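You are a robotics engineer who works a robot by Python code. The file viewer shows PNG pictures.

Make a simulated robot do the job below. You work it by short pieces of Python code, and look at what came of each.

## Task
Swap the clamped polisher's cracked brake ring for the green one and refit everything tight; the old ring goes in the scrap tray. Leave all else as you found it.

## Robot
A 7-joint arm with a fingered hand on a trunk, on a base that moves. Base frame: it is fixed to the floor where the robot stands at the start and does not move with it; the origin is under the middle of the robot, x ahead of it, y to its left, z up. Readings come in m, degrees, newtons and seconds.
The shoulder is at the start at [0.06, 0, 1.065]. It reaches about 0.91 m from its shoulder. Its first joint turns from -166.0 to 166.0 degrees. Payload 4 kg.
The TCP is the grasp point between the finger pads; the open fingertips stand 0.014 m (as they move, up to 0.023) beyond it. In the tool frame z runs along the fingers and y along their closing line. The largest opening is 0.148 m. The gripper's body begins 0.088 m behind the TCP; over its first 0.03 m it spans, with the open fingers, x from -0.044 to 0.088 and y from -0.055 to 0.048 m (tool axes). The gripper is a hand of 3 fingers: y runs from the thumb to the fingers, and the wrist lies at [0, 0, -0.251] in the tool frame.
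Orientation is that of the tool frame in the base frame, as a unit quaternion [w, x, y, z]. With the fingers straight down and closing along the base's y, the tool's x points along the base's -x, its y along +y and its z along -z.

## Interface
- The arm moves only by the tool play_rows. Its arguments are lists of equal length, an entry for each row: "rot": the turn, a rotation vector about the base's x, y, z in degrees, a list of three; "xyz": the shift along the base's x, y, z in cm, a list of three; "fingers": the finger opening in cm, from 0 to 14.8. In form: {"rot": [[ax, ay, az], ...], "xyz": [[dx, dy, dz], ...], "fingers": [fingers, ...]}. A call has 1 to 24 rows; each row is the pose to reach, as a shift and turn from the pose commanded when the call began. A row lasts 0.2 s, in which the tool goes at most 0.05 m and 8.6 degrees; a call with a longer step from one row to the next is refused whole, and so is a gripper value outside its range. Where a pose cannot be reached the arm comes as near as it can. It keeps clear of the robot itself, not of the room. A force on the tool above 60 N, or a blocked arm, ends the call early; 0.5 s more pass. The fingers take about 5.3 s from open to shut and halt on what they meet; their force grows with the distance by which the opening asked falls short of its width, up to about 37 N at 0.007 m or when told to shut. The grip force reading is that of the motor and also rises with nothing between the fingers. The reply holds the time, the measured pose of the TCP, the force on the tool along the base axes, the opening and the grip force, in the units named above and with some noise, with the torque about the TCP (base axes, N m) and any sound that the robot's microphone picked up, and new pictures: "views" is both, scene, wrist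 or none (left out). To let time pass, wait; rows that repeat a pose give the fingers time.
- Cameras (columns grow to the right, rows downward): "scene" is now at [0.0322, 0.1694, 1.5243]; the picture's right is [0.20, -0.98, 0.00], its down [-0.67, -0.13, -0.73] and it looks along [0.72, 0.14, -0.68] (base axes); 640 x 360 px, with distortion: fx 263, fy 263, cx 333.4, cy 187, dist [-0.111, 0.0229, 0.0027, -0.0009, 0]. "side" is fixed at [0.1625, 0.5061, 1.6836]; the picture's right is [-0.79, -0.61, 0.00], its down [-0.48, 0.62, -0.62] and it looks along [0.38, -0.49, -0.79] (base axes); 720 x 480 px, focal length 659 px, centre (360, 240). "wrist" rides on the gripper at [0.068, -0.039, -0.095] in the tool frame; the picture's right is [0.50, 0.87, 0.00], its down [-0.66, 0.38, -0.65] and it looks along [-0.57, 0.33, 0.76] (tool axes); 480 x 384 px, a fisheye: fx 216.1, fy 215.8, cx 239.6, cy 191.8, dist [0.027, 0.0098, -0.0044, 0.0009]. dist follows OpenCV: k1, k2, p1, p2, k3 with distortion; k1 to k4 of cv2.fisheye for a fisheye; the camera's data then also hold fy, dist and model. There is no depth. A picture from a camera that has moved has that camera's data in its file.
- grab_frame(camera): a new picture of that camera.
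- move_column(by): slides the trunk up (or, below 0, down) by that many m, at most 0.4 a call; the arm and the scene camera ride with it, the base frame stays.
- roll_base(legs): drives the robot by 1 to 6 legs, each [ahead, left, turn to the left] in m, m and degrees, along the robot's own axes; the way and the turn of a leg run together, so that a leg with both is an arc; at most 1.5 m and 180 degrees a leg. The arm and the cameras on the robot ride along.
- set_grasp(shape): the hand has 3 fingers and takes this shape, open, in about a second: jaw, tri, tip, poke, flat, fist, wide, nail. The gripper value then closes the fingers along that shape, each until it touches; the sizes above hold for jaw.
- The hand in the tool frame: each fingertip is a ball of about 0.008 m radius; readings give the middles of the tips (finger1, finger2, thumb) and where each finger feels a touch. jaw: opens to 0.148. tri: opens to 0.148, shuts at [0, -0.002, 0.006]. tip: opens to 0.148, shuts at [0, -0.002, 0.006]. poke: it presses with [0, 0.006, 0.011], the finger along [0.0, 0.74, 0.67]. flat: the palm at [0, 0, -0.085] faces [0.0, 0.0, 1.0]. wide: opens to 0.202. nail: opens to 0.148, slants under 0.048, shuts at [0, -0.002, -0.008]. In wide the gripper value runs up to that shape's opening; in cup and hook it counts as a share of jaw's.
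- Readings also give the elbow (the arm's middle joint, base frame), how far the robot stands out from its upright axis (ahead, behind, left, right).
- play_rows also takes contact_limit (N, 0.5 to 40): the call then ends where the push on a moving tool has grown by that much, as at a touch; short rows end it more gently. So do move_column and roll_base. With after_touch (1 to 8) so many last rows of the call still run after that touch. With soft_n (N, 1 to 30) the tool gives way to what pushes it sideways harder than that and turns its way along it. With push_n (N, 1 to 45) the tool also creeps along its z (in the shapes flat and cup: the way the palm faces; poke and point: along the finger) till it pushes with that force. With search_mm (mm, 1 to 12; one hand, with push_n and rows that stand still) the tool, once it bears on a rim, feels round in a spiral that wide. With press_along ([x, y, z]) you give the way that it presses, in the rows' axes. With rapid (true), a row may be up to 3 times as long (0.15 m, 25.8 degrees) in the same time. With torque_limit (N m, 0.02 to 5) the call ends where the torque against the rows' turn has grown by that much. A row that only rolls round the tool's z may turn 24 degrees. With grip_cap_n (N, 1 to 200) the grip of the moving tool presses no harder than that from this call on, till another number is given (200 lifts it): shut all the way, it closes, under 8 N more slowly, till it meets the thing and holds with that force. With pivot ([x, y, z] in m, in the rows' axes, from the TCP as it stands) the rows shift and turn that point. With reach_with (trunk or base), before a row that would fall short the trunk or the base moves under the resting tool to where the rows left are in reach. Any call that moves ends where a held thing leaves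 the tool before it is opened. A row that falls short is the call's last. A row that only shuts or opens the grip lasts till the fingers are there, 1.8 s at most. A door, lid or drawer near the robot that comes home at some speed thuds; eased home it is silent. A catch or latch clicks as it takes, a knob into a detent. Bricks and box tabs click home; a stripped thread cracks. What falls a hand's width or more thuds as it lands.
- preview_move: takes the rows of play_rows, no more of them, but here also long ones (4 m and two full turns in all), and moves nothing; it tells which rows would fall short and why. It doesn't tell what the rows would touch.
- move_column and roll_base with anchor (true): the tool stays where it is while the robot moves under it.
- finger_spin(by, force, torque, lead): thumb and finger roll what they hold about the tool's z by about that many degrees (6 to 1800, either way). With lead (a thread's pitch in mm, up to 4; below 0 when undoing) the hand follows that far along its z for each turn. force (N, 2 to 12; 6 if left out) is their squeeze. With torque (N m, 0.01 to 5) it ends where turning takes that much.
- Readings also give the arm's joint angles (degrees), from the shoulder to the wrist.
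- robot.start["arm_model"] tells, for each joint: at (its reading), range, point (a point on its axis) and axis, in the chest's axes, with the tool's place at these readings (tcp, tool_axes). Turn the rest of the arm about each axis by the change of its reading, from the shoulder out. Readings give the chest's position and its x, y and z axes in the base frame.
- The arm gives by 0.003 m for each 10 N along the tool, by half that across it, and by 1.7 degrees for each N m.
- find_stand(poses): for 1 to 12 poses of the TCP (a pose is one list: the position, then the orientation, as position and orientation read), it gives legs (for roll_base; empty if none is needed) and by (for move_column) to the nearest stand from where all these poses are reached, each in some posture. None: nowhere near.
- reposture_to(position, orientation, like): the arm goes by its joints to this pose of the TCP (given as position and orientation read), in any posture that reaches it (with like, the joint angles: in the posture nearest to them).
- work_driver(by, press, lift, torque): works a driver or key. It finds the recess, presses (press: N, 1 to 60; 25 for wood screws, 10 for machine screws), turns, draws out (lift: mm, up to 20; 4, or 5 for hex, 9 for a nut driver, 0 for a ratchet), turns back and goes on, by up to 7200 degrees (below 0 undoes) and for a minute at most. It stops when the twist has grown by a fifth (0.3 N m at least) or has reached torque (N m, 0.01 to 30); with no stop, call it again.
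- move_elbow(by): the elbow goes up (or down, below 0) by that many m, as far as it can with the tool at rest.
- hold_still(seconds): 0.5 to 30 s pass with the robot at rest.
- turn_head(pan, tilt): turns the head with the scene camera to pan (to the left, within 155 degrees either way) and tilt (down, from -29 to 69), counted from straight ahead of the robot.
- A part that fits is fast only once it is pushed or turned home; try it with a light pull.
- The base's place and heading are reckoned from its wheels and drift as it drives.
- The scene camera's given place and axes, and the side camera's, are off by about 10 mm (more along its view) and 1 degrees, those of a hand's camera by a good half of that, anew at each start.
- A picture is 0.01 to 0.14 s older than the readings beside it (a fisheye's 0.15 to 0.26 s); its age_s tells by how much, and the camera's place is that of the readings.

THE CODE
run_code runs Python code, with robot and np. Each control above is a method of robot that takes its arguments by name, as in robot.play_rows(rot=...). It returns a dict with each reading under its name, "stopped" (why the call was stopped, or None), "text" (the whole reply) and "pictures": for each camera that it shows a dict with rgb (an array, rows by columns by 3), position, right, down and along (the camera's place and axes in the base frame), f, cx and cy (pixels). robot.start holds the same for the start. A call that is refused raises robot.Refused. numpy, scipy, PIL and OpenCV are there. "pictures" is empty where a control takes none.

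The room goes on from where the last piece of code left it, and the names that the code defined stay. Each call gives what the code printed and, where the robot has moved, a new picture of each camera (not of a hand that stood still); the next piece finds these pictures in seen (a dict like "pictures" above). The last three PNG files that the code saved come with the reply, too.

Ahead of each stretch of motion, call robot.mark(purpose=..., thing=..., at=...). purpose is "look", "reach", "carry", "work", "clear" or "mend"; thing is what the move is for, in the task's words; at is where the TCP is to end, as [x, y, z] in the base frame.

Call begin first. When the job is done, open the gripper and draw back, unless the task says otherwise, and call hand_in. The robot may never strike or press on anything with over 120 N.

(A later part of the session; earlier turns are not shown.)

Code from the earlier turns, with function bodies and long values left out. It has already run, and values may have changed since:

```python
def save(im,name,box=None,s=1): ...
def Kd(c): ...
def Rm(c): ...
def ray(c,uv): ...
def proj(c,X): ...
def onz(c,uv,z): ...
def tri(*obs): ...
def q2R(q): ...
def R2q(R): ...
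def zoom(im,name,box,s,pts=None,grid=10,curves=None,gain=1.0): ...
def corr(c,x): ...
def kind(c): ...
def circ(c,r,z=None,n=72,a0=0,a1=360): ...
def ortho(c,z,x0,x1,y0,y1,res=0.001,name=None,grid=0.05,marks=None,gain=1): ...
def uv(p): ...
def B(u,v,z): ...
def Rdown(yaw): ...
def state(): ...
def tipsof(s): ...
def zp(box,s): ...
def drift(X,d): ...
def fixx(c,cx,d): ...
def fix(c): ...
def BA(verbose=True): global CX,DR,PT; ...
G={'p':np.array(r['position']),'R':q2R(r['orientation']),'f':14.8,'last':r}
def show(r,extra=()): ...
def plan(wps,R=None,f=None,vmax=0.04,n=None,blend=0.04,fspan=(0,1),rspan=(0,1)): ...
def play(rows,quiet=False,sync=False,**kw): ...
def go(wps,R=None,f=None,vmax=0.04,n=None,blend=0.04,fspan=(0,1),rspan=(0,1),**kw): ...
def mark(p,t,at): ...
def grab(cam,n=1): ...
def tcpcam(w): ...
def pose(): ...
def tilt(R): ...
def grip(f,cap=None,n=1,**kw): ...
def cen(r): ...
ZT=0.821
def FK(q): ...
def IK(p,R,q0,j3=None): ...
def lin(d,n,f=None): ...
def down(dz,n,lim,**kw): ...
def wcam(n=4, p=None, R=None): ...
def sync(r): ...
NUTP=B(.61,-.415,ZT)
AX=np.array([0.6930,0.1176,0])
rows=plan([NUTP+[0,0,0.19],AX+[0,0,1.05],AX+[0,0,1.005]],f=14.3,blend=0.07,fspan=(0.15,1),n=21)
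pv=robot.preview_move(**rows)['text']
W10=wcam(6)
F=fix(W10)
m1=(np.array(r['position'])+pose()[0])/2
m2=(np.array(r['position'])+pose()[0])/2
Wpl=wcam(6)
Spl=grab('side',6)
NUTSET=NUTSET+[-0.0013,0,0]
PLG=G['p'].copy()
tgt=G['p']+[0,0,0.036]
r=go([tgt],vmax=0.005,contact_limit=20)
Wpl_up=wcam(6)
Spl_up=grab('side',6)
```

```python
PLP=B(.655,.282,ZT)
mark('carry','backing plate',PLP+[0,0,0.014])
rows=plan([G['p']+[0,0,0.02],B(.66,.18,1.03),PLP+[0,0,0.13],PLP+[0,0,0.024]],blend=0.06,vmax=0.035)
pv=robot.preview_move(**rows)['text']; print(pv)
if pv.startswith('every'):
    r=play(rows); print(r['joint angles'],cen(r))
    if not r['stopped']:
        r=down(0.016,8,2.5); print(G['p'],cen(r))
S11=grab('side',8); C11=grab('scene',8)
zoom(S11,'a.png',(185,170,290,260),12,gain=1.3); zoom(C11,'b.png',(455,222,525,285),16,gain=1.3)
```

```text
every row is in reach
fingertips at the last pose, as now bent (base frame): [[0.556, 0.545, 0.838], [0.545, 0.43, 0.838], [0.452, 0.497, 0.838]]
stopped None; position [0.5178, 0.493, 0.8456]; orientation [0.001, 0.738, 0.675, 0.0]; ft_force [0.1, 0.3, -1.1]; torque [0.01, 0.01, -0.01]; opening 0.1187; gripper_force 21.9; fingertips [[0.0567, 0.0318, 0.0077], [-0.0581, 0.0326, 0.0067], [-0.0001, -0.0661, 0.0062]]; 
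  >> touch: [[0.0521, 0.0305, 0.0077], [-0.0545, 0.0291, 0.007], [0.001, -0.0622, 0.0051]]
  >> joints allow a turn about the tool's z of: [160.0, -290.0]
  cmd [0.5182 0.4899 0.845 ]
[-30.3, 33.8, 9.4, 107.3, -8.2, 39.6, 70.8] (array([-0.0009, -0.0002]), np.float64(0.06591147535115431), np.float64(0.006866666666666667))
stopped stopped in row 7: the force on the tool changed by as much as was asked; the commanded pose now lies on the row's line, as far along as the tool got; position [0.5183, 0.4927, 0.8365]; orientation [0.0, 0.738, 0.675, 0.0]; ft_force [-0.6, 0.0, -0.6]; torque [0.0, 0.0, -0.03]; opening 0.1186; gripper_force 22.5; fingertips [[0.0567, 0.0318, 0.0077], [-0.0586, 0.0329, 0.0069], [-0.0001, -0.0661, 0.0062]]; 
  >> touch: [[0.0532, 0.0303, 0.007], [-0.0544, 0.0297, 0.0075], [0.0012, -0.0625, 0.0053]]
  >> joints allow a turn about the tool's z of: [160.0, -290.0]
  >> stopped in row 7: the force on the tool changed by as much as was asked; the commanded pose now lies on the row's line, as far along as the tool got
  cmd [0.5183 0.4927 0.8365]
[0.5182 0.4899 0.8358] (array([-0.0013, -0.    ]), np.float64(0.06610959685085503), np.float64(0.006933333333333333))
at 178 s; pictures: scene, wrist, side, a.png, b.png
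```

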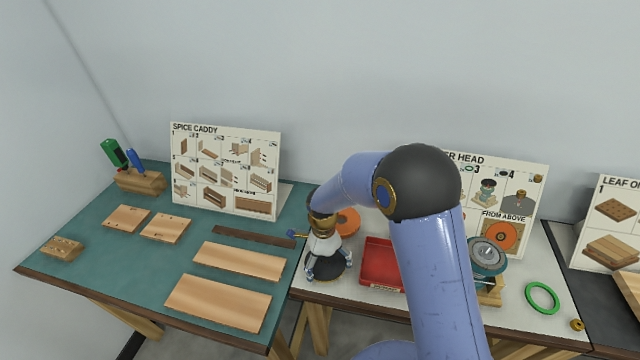

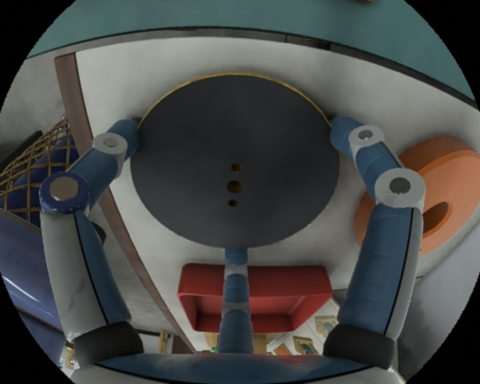

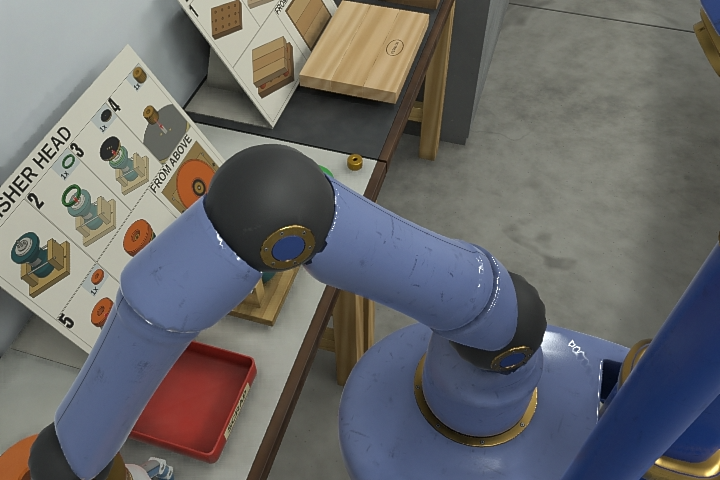

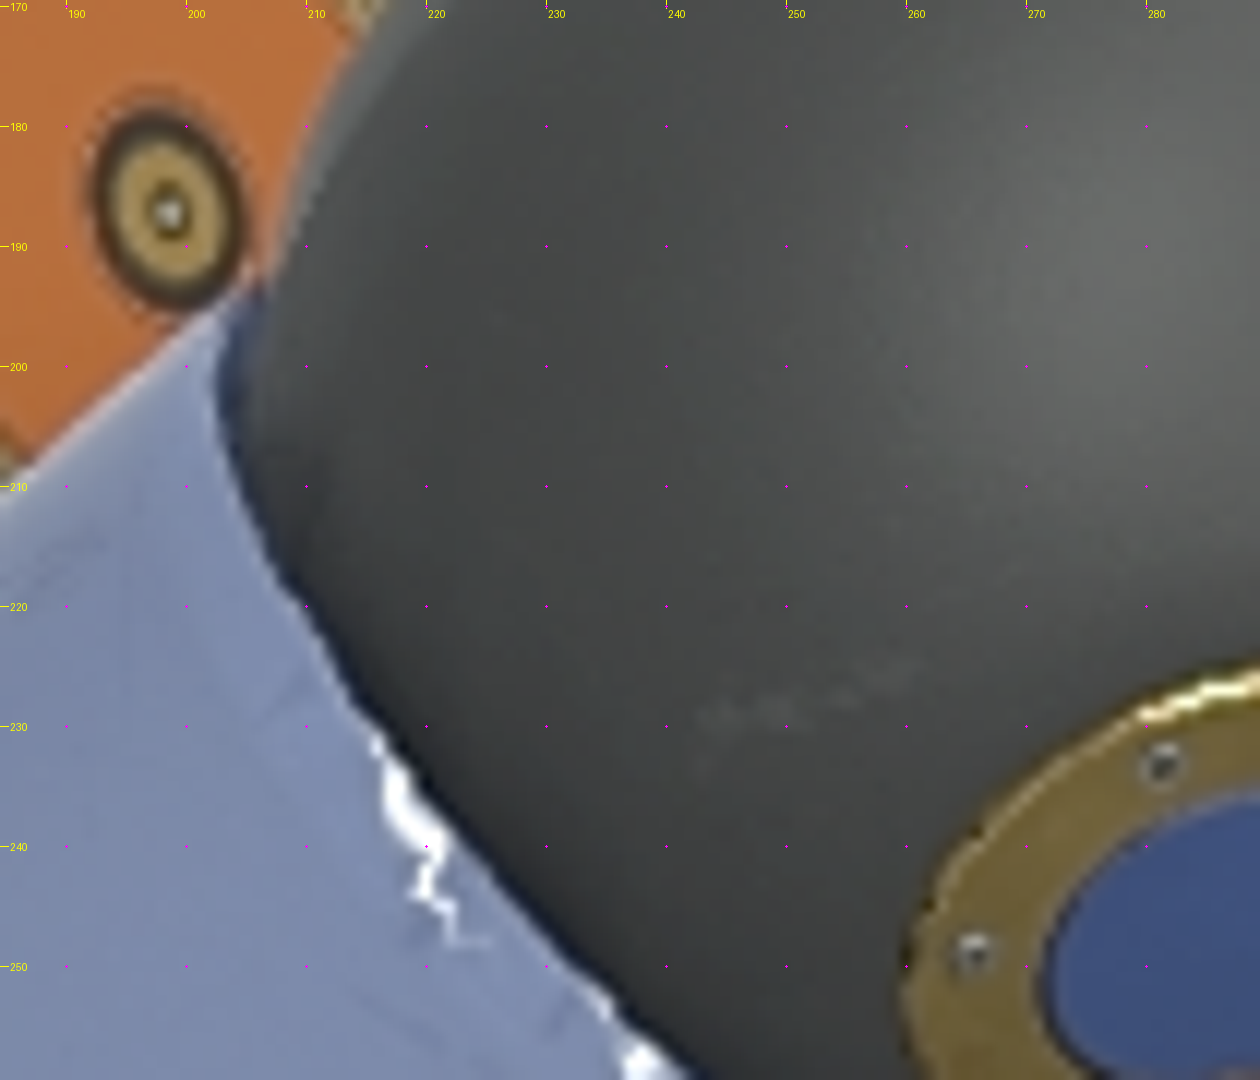

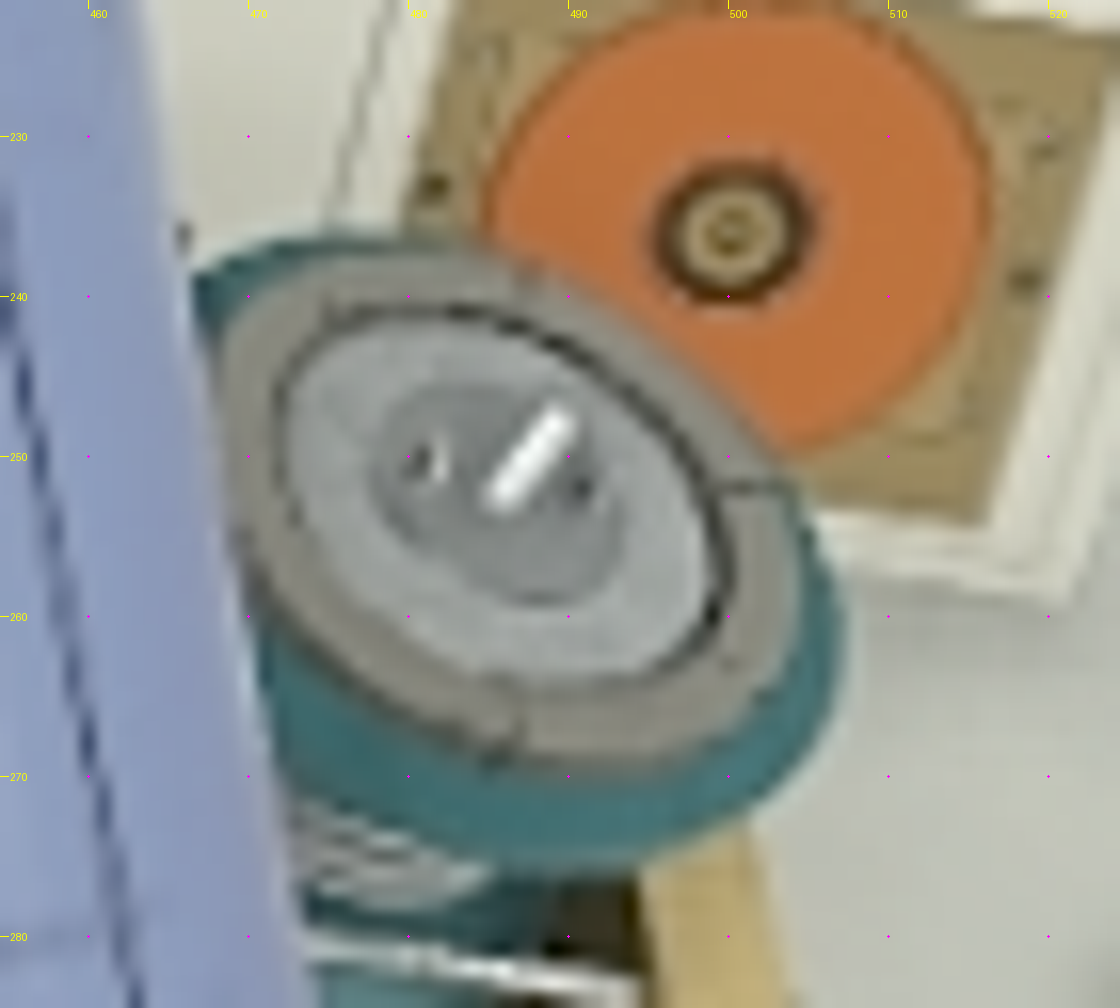

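```python
PLSET=G['p'].copy(); Wpl_held=wcam(4)
mark('clear','backing plate',G['p'])
r=grip(14.0); Wpl_set=wcam(6); print(Wpl_held['meas'],Wpl_set['meas'])
zoom(Wpl_set,'a.png',(90,50,390,290),4,gain=1.3)
nt=PT['nuttop']
F=fix(Spl_up); zoom(Spl_up,'b.png',(190,200,290,260),12,gain=1.3,curves=[proj(F,circ(nt,rr,z,a0=60,a1=240,n=36)) for rr,z in((.0465,.9675),(.0465,.9595),(.056,.9595),(.035,.9675))])
F=fix(C11); zoom(C11,'c.png',(455,222,525,285),16,gain=1.3,curves=[proj(F,circ(nt,rr,z)) for rr,z in((.0465,.9675),(.056,.9595),(.035,.9675))])
```

```text
stopped None; position [0.5184, 0.4929, 0.8363]; orientation [0.0, 0.738, 0.675, 0.0]; ft_force [-0.4, 0.4, -0.3]; torque [0.02, 0.0, 0.0]; opening 0.141; gripper_force 0.0; fingertips [[0.0669, 0.0396, 0.0064], [-0.0674, 0.0391, 0.0069], [0.0003, -0.0782, 0.0061]]; 
  >> mean force: [-0.17, 0.05, -0.37]
  >> joints allow a turn about the tool's z of: [160.0, -290.0]
  cmd [0.5182 0.4899 0.8358]
[0.5175 0.4932 0.8352] [0.5176 0.4932 0.8349]
at 179 s; pictures: scene, wrist, side, a.png, b.png, c.png
```

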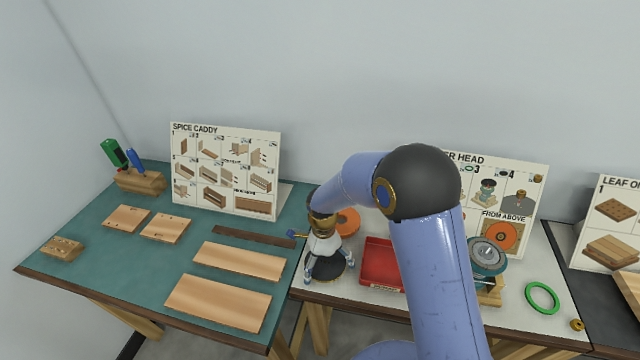

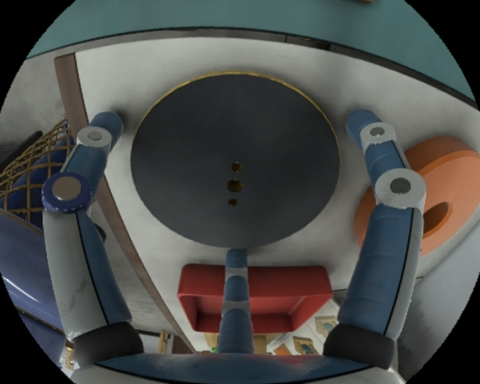

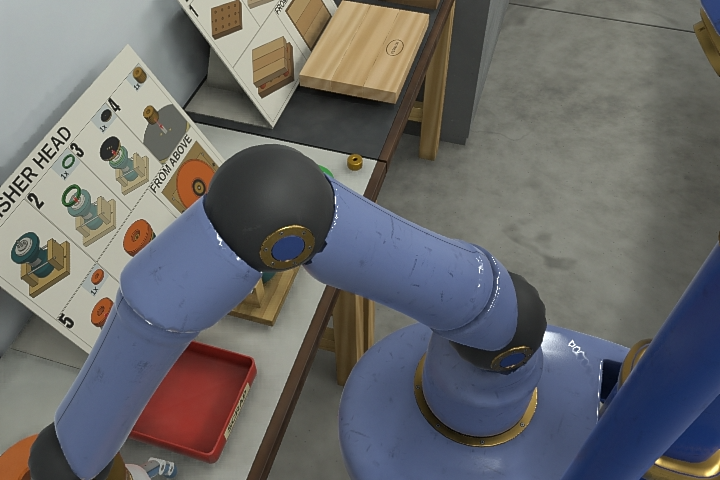

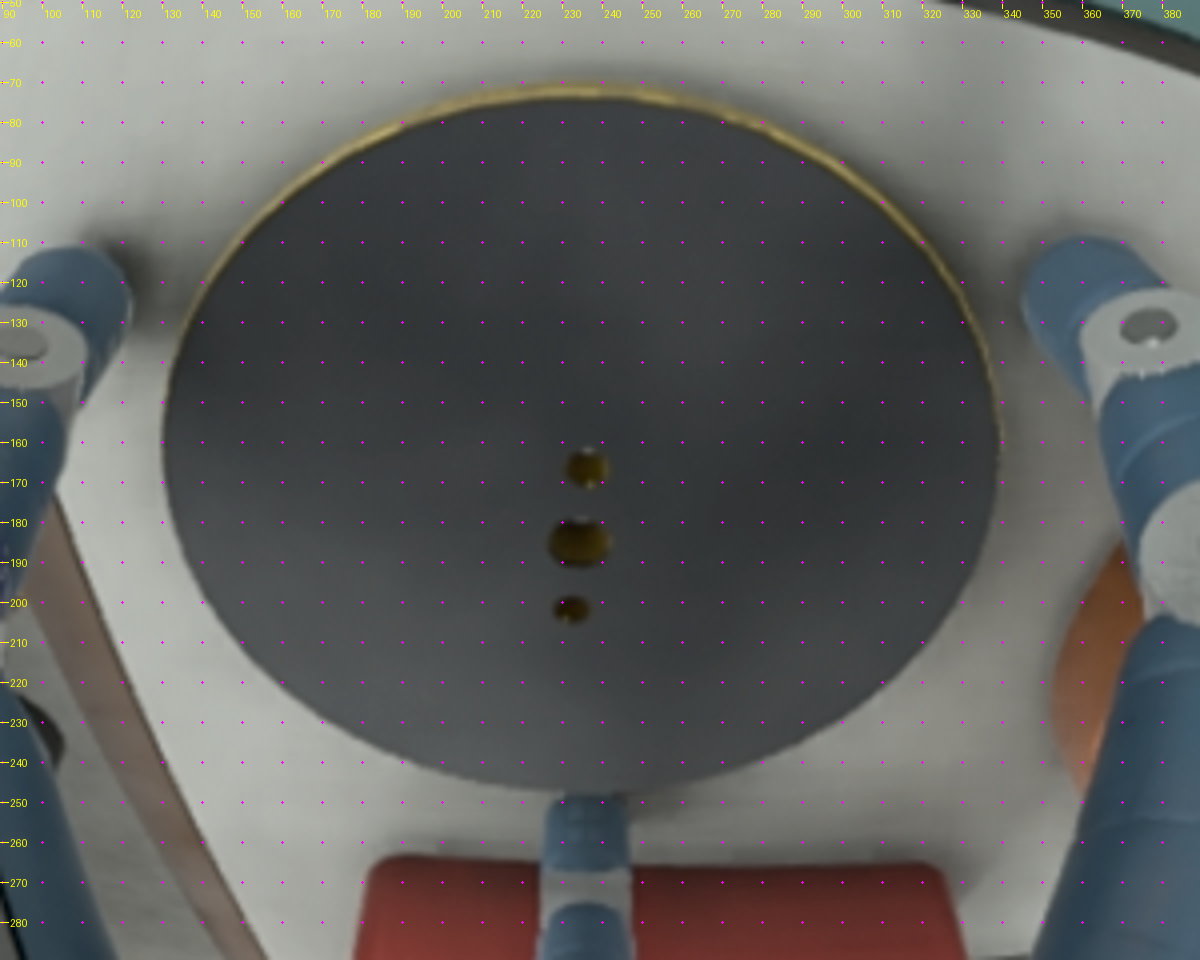

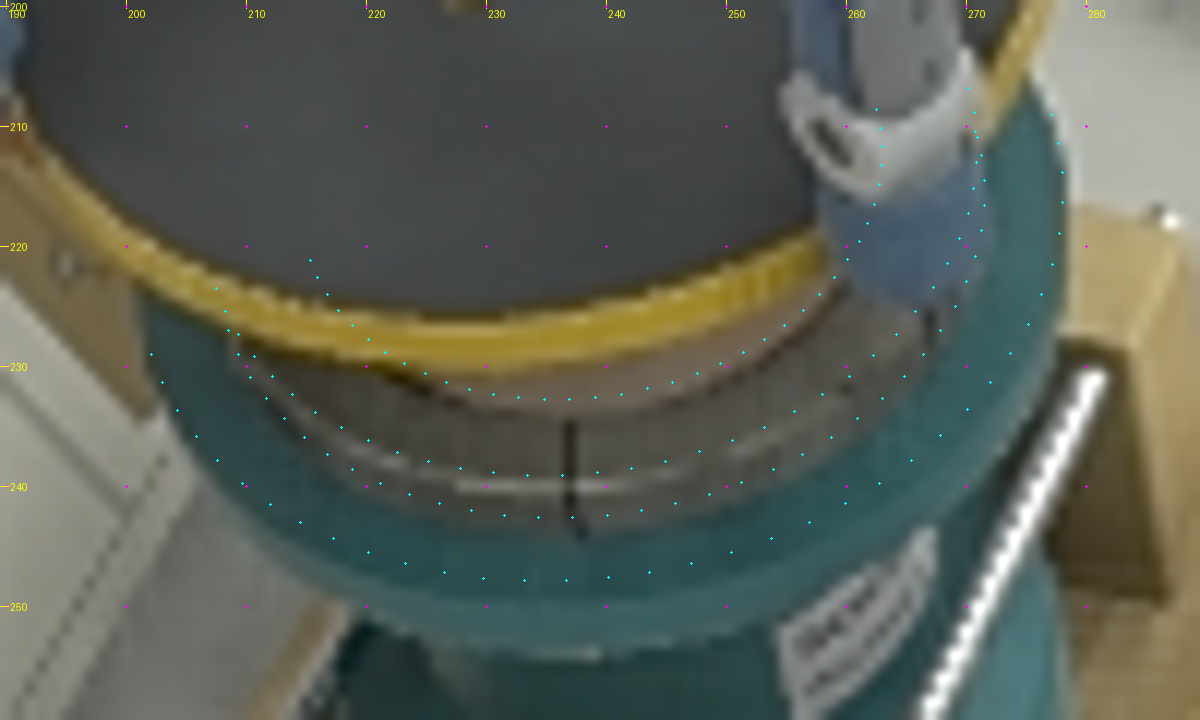

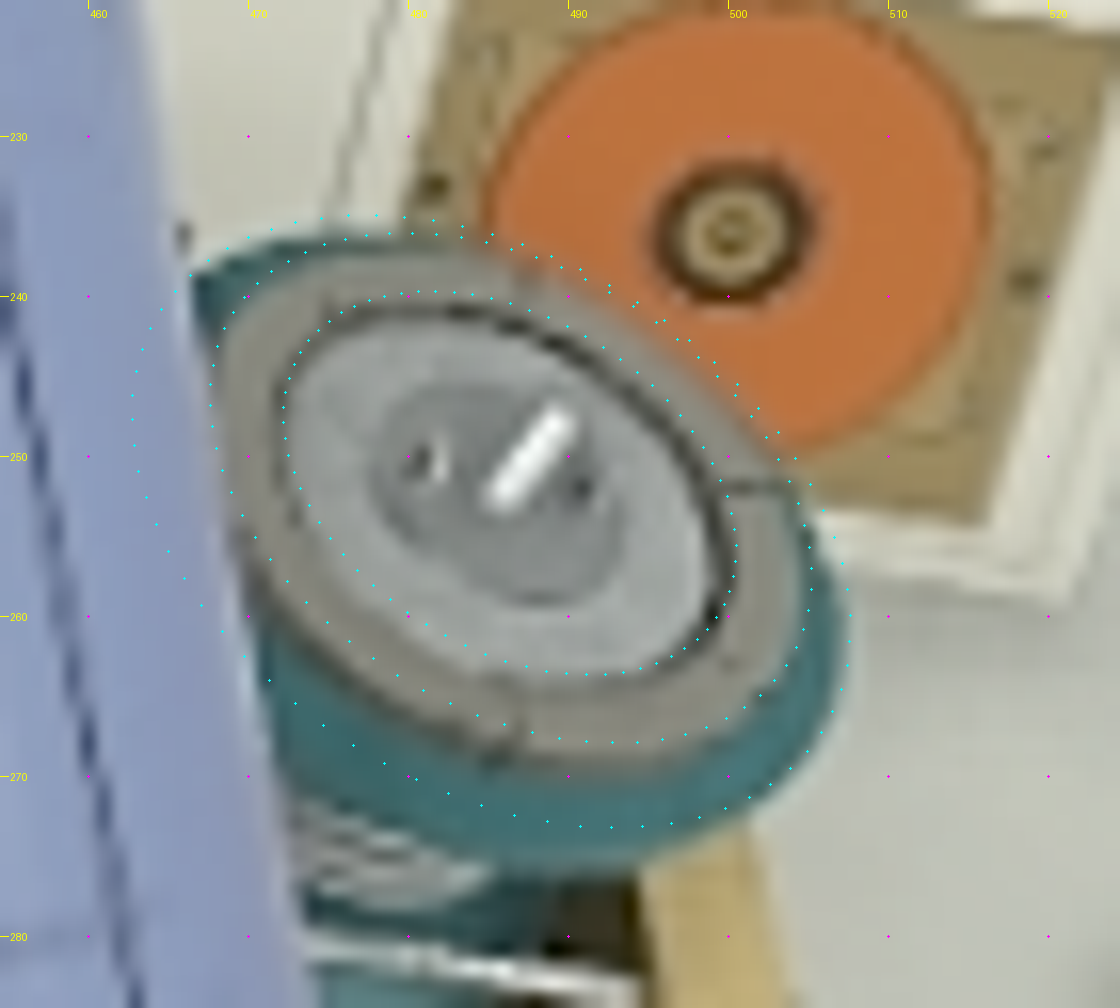

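```python
AX=np.array([PLG[0],PLG[1],0])
mark('reach','old brake ring',AX+[0,0,1.0])
rows=plan([G['p']+[0,0,0.14],B(.66,.16,1.04),AX+[0,0,1.045],AX+[0,0,1.0]],f=10.9,blend=0.06,fspan=(0.25,0.95))
pv=robot.preview_move(**rows)['text']; print(pv)
if pv.startswith('every'):
    r=play(rows); print(r['joint angles'],cen(r))
W12=wcam(8); S12=grab('side',8); print(W12['meas'])
F=fix(W12)
zoom(W12,'a.png',(120,50,350,250),6,gain=1.3,curves=[proj(F,circ(AX,.0035,.992,n=12)),proj(F,circ(AX,.0465,.9655)),proj(F,circ(AX,.035,.9655)),proj(F,circ(AX,.056,.9575))])
zoom(S12,'b.png',(175,160,290,260),11,gain=1.3)
```

```text
every row is in reach
fingertips at the last pose, as now bent (base frame): [[0.737, 0.182, 0.993], [0.725, 0.048, 0.992], [0.614, 0.125, 0.993]]
stopped None; position [0.6936, 0.1198, 1.001]; orientation [0.0, 0.738, 0.675, 0.0]; ft_force [-0.4, -1.7, 0.5]; torque [-0.02, 0.02, -0.04]; opening 0.1082; gripper_force 0.1; fingertips [[0.0539, 0.0324, 0.0063], [-0.0541, 0.0321, 0.0055], [0.0, -0.0629, 0.0062]]; 
  >> joints allow a turn about the tool's z of: [220.0, -180.0]
  cmd [0.6923 0.1175 1.    ]
[9.5, 13.0, -11.5, 107.9, 3.0, 59.4, 4.0] (array([-0., -0.]), np.float64(0.06289833463789454), np.float64(0.005999999999999999))
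[0.6942 0.1191 1.0009]
at 183 s; pictures: scene, wrist, side, a.png, b.png
```

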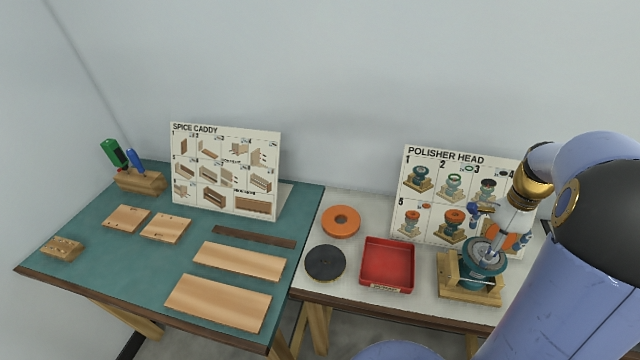

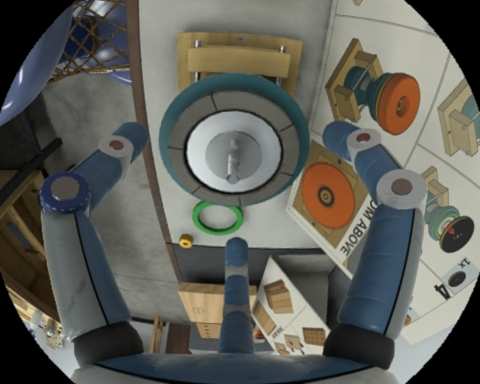

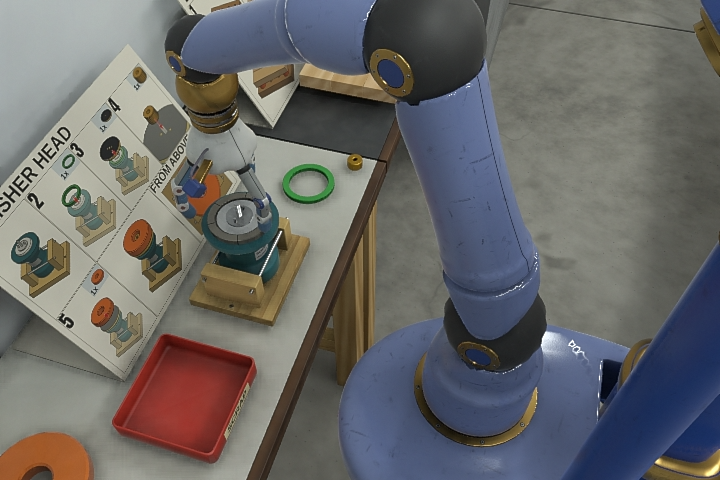

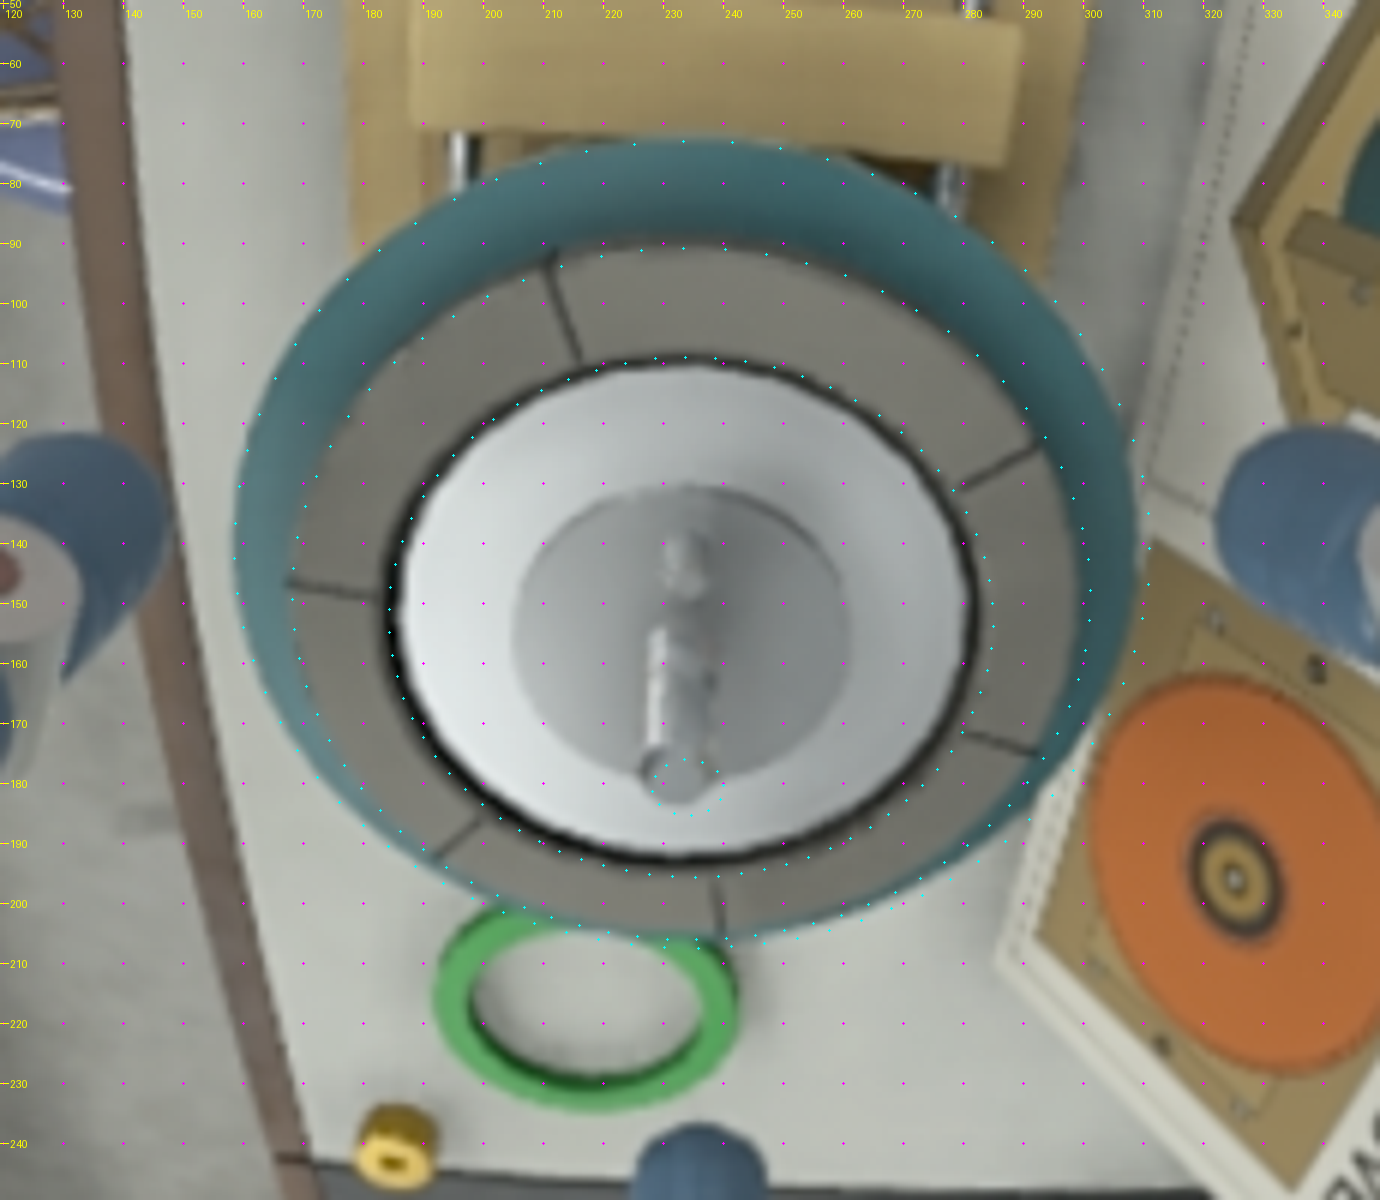

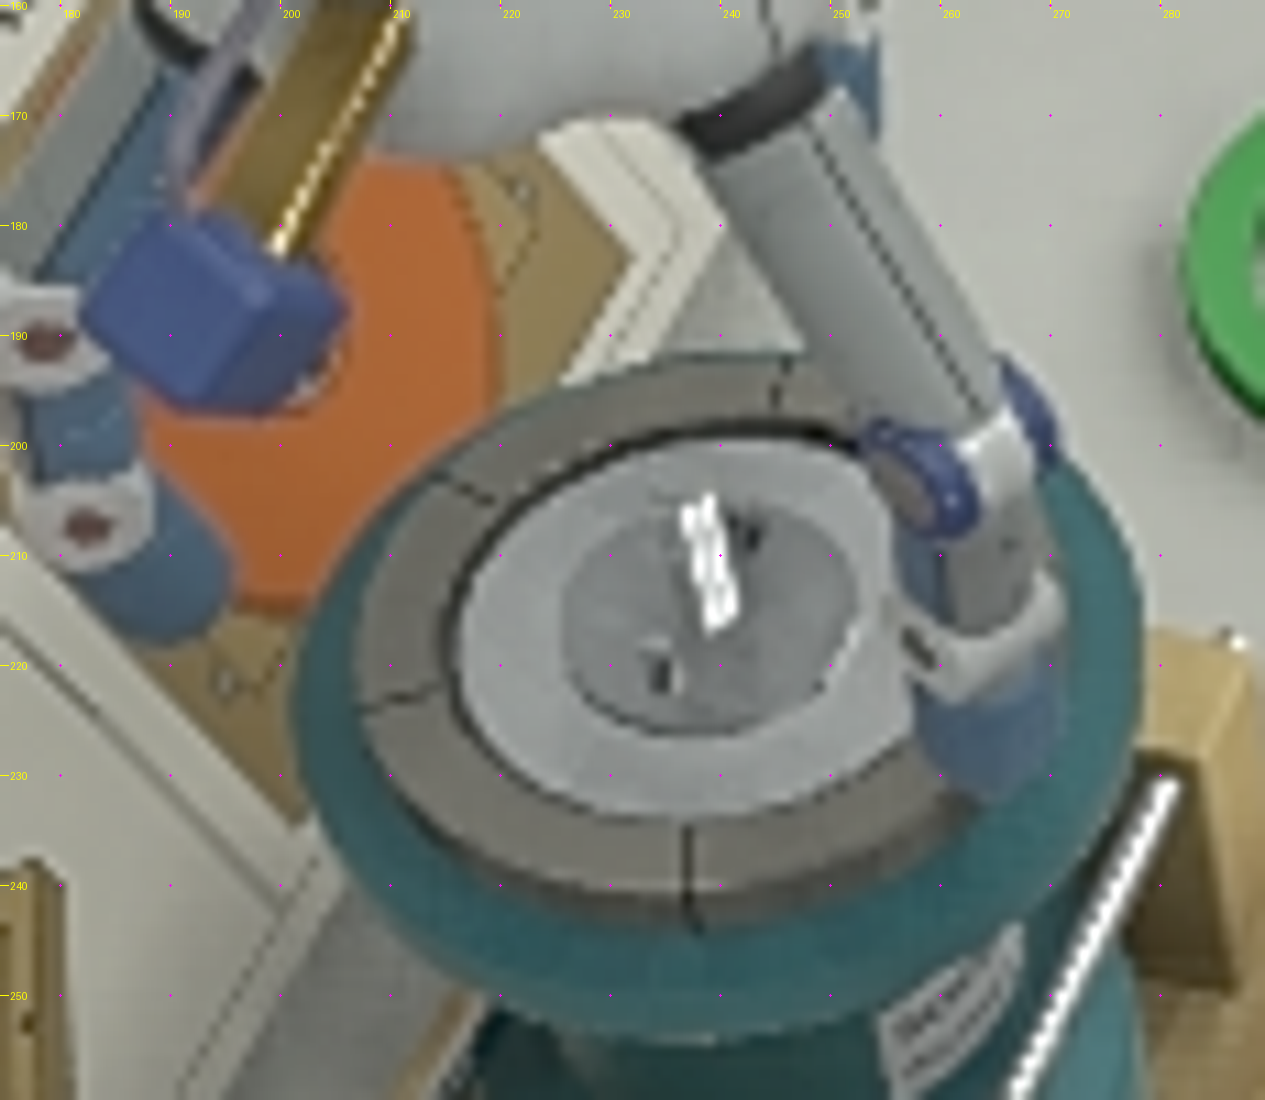

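```python
def meas(r): return (np.array(r['position'])+pose()[0])/2
G['p']=G['p']+[0.0010,0.0012,0.0004]
mark('reach','old brake ring',AX+[0,0,0.972])
r=go([AX+[0,0,0.979]],f=10.3,vmax=0.015); print(meas(r),cen(r))
r=down(0.009,6,2.0); print(G['p'],cen(r))
Wr0=wcam(4); F=fix(Wr0)
zoom(Wr0,'a.png',(110,60,360,270),5,gain=1.3,curves=[proj(F,circ(AX,.0035,.992,n=12)),proj(F,circ(AX,.0465,.9655)),proj(F,circ(AX,.035,.9655)),proj(F,circ(AX,.056,.9575))])
zoom(grab('side',4),'b.png',(175,160,290,260),11,gain=1.3)
```

```text
stopped None; position [0.6916, 0.118, 0.9784]; orientation [0.0, 0.738, 0.675, 0.0]; ft_force [-0.4, -1.2, -0.4]; torque [-0.03, -0.01, 0.03]; opening 0.1011; gripper_force 0.1; fingertips [[0.0502, 0.03, 0.0072], [-0.0502, 0.0292, 0.0071], [-0.0001, -0.0588, 0.0062]]; 
  >> joints allow a turn about the tool's z of: [220.0, -180.0]
  cmd [0.6923 0.1175 0.979 ]
[0.6922 0.118  0.9776] (array([ 0.0002, -0.0003]), np.float64(0.058455179145832634), np.float64(0.006833333333333334))
stopped None; position [0.6918, 0.1183, 0.9688]; orientation [0.0, 0.738, 0.675, 0.0]; ft_force [0.2, 0.0, -0.5]; torque [0.01, 0.0, -0.01]; opening 0.1023; gripper_force 0.1; fingertips [[0.0516, 0.03, 0.0061], [-0.051, 0.0307, 0.0058], [-0.0006, -0.0603, 0.006]]; 
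  >> joints allow a turn about the tool's z of: [220.0, -190.0]
  cmd [0.6923 0.1175 0.97  ]
[0.6923 0.1175 0.97  ] (array([ 0.0001, -0.0005]), np.float64(0.05984293523531447), np.float64(0.005966666666666666))
at 185 s; pictures: scene, wrist, side, a.png, b.png
```

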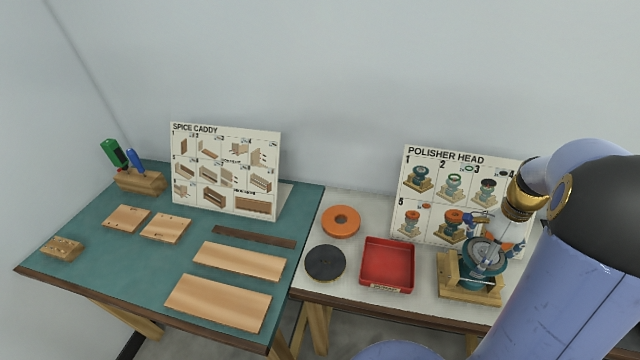

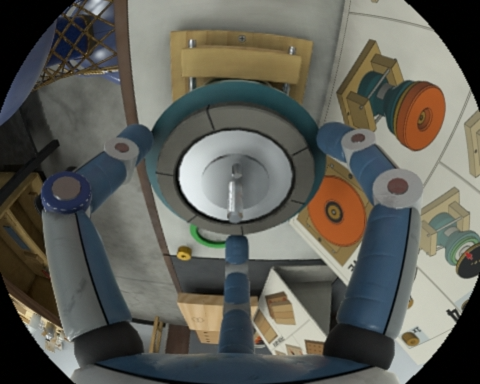

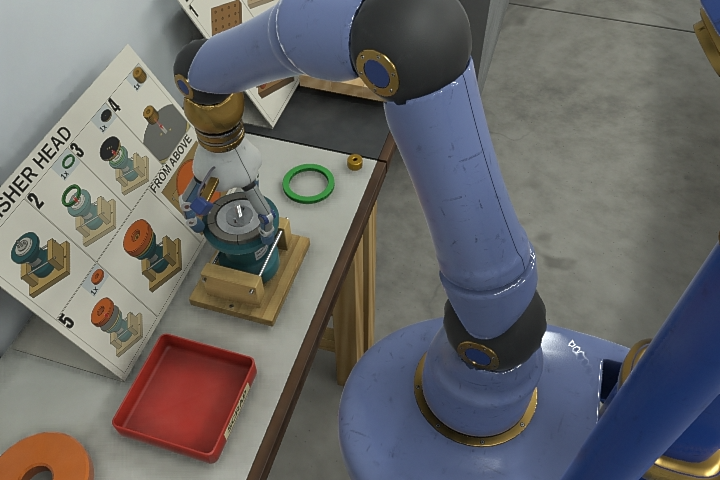

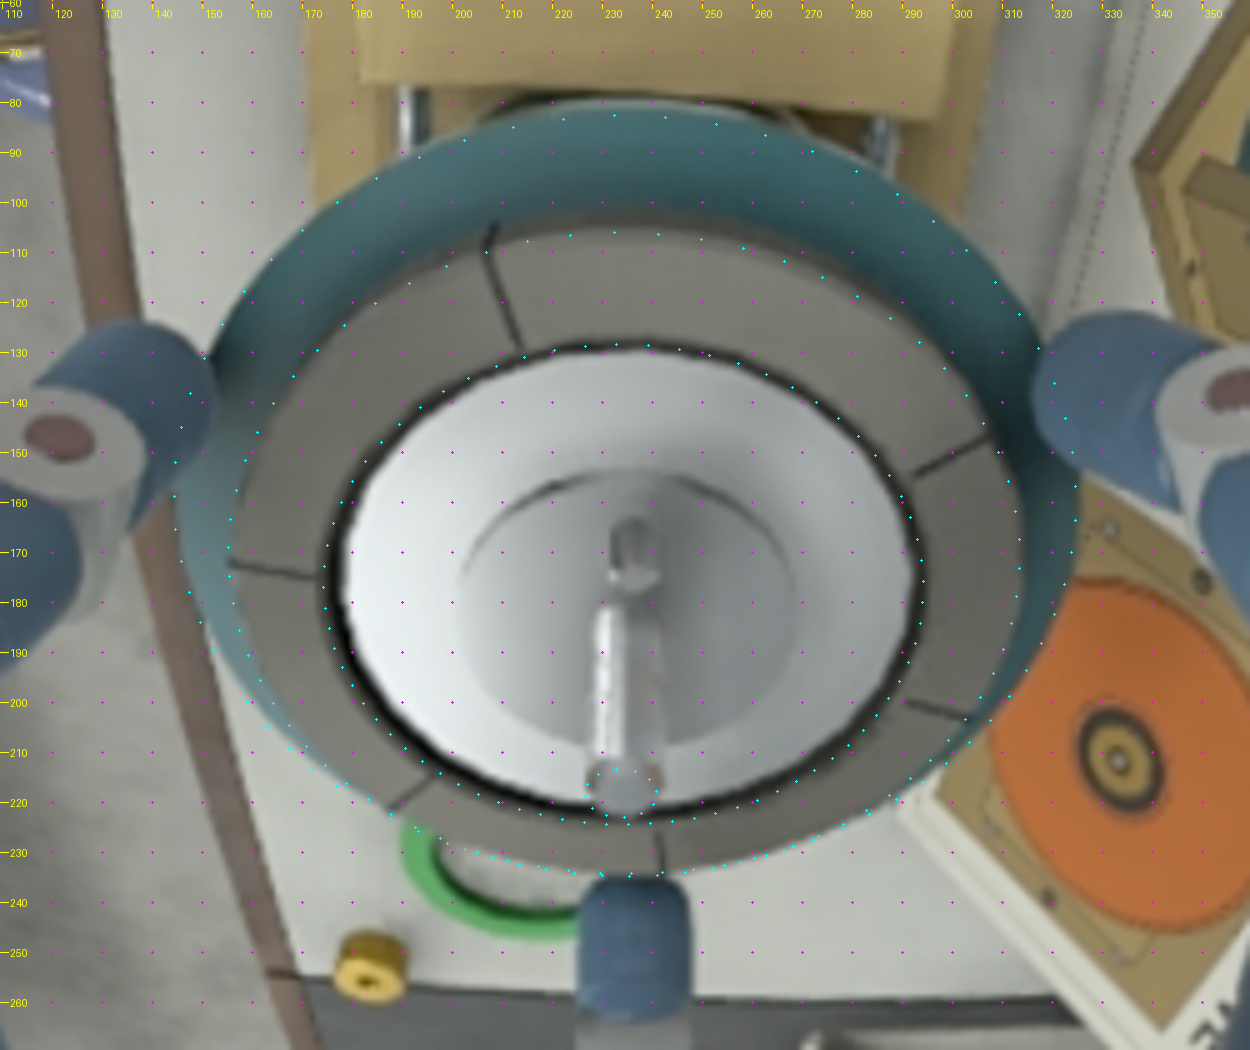

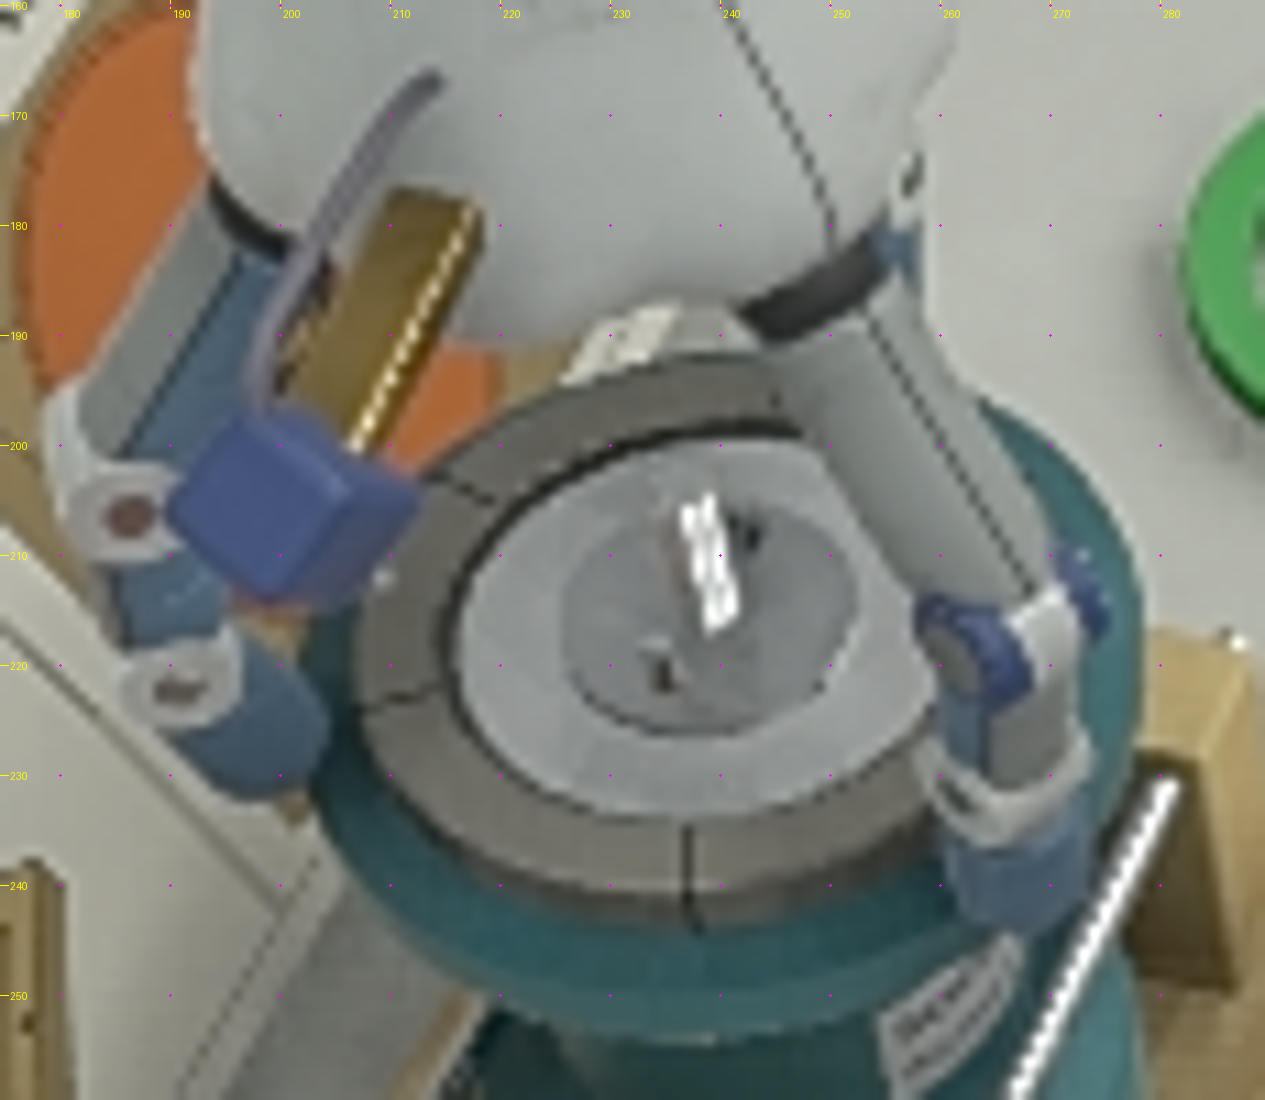

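```python
r=play(dict(rot=[[0,0,0]]*2,xyz=[[0,0,0.18]]*2,fingers=[10.3,8.0]),grip_cap_n=25); print(cen(r),meas(r))
Wr1=wcam(4); Sr1=grab('side',4); RINGG=meas(r)
zoom(Wr1,'a.png',(110,60,360,270),5,gain=1.3); zoom(Sr1,'b.png',(175,160,290,260),11,gain=1.3)
```

```text
stopped None; position [0.6905, 0.118, 0.973]; orientation [0.0, 0.737, 0.675, 0.0]; ft_force [0.2, -0.2, 1.9]; torque [-0.02, 0.07, 0.05]; opening 0.0845; gripper_force 24.3; fingertips [[0.0442, 0.0247, 0.0058], [-0.0443, 0.0254, 0.0054], [-0.0001, -0.0495, 0.0066]]; 
  >> touch: [[0.0397, 0.0241, 0.0073], [-0.0413, 0.0219, 0.0076], [0.0013, -0.0461, 0.0082]]
  >> joints allow a turn about the tool's z of: [220.0, -190.0]
  cmd [0.6923 0.1175 0.9718]
(array([-0.0002,  0.0009]), np.float64(0.0504086752273861), np.float64(0.005933333333333333)) [0.6907 0.118  0.9723]
at 187 s; pictures: scene, wrist, side, a.png, b.png
```

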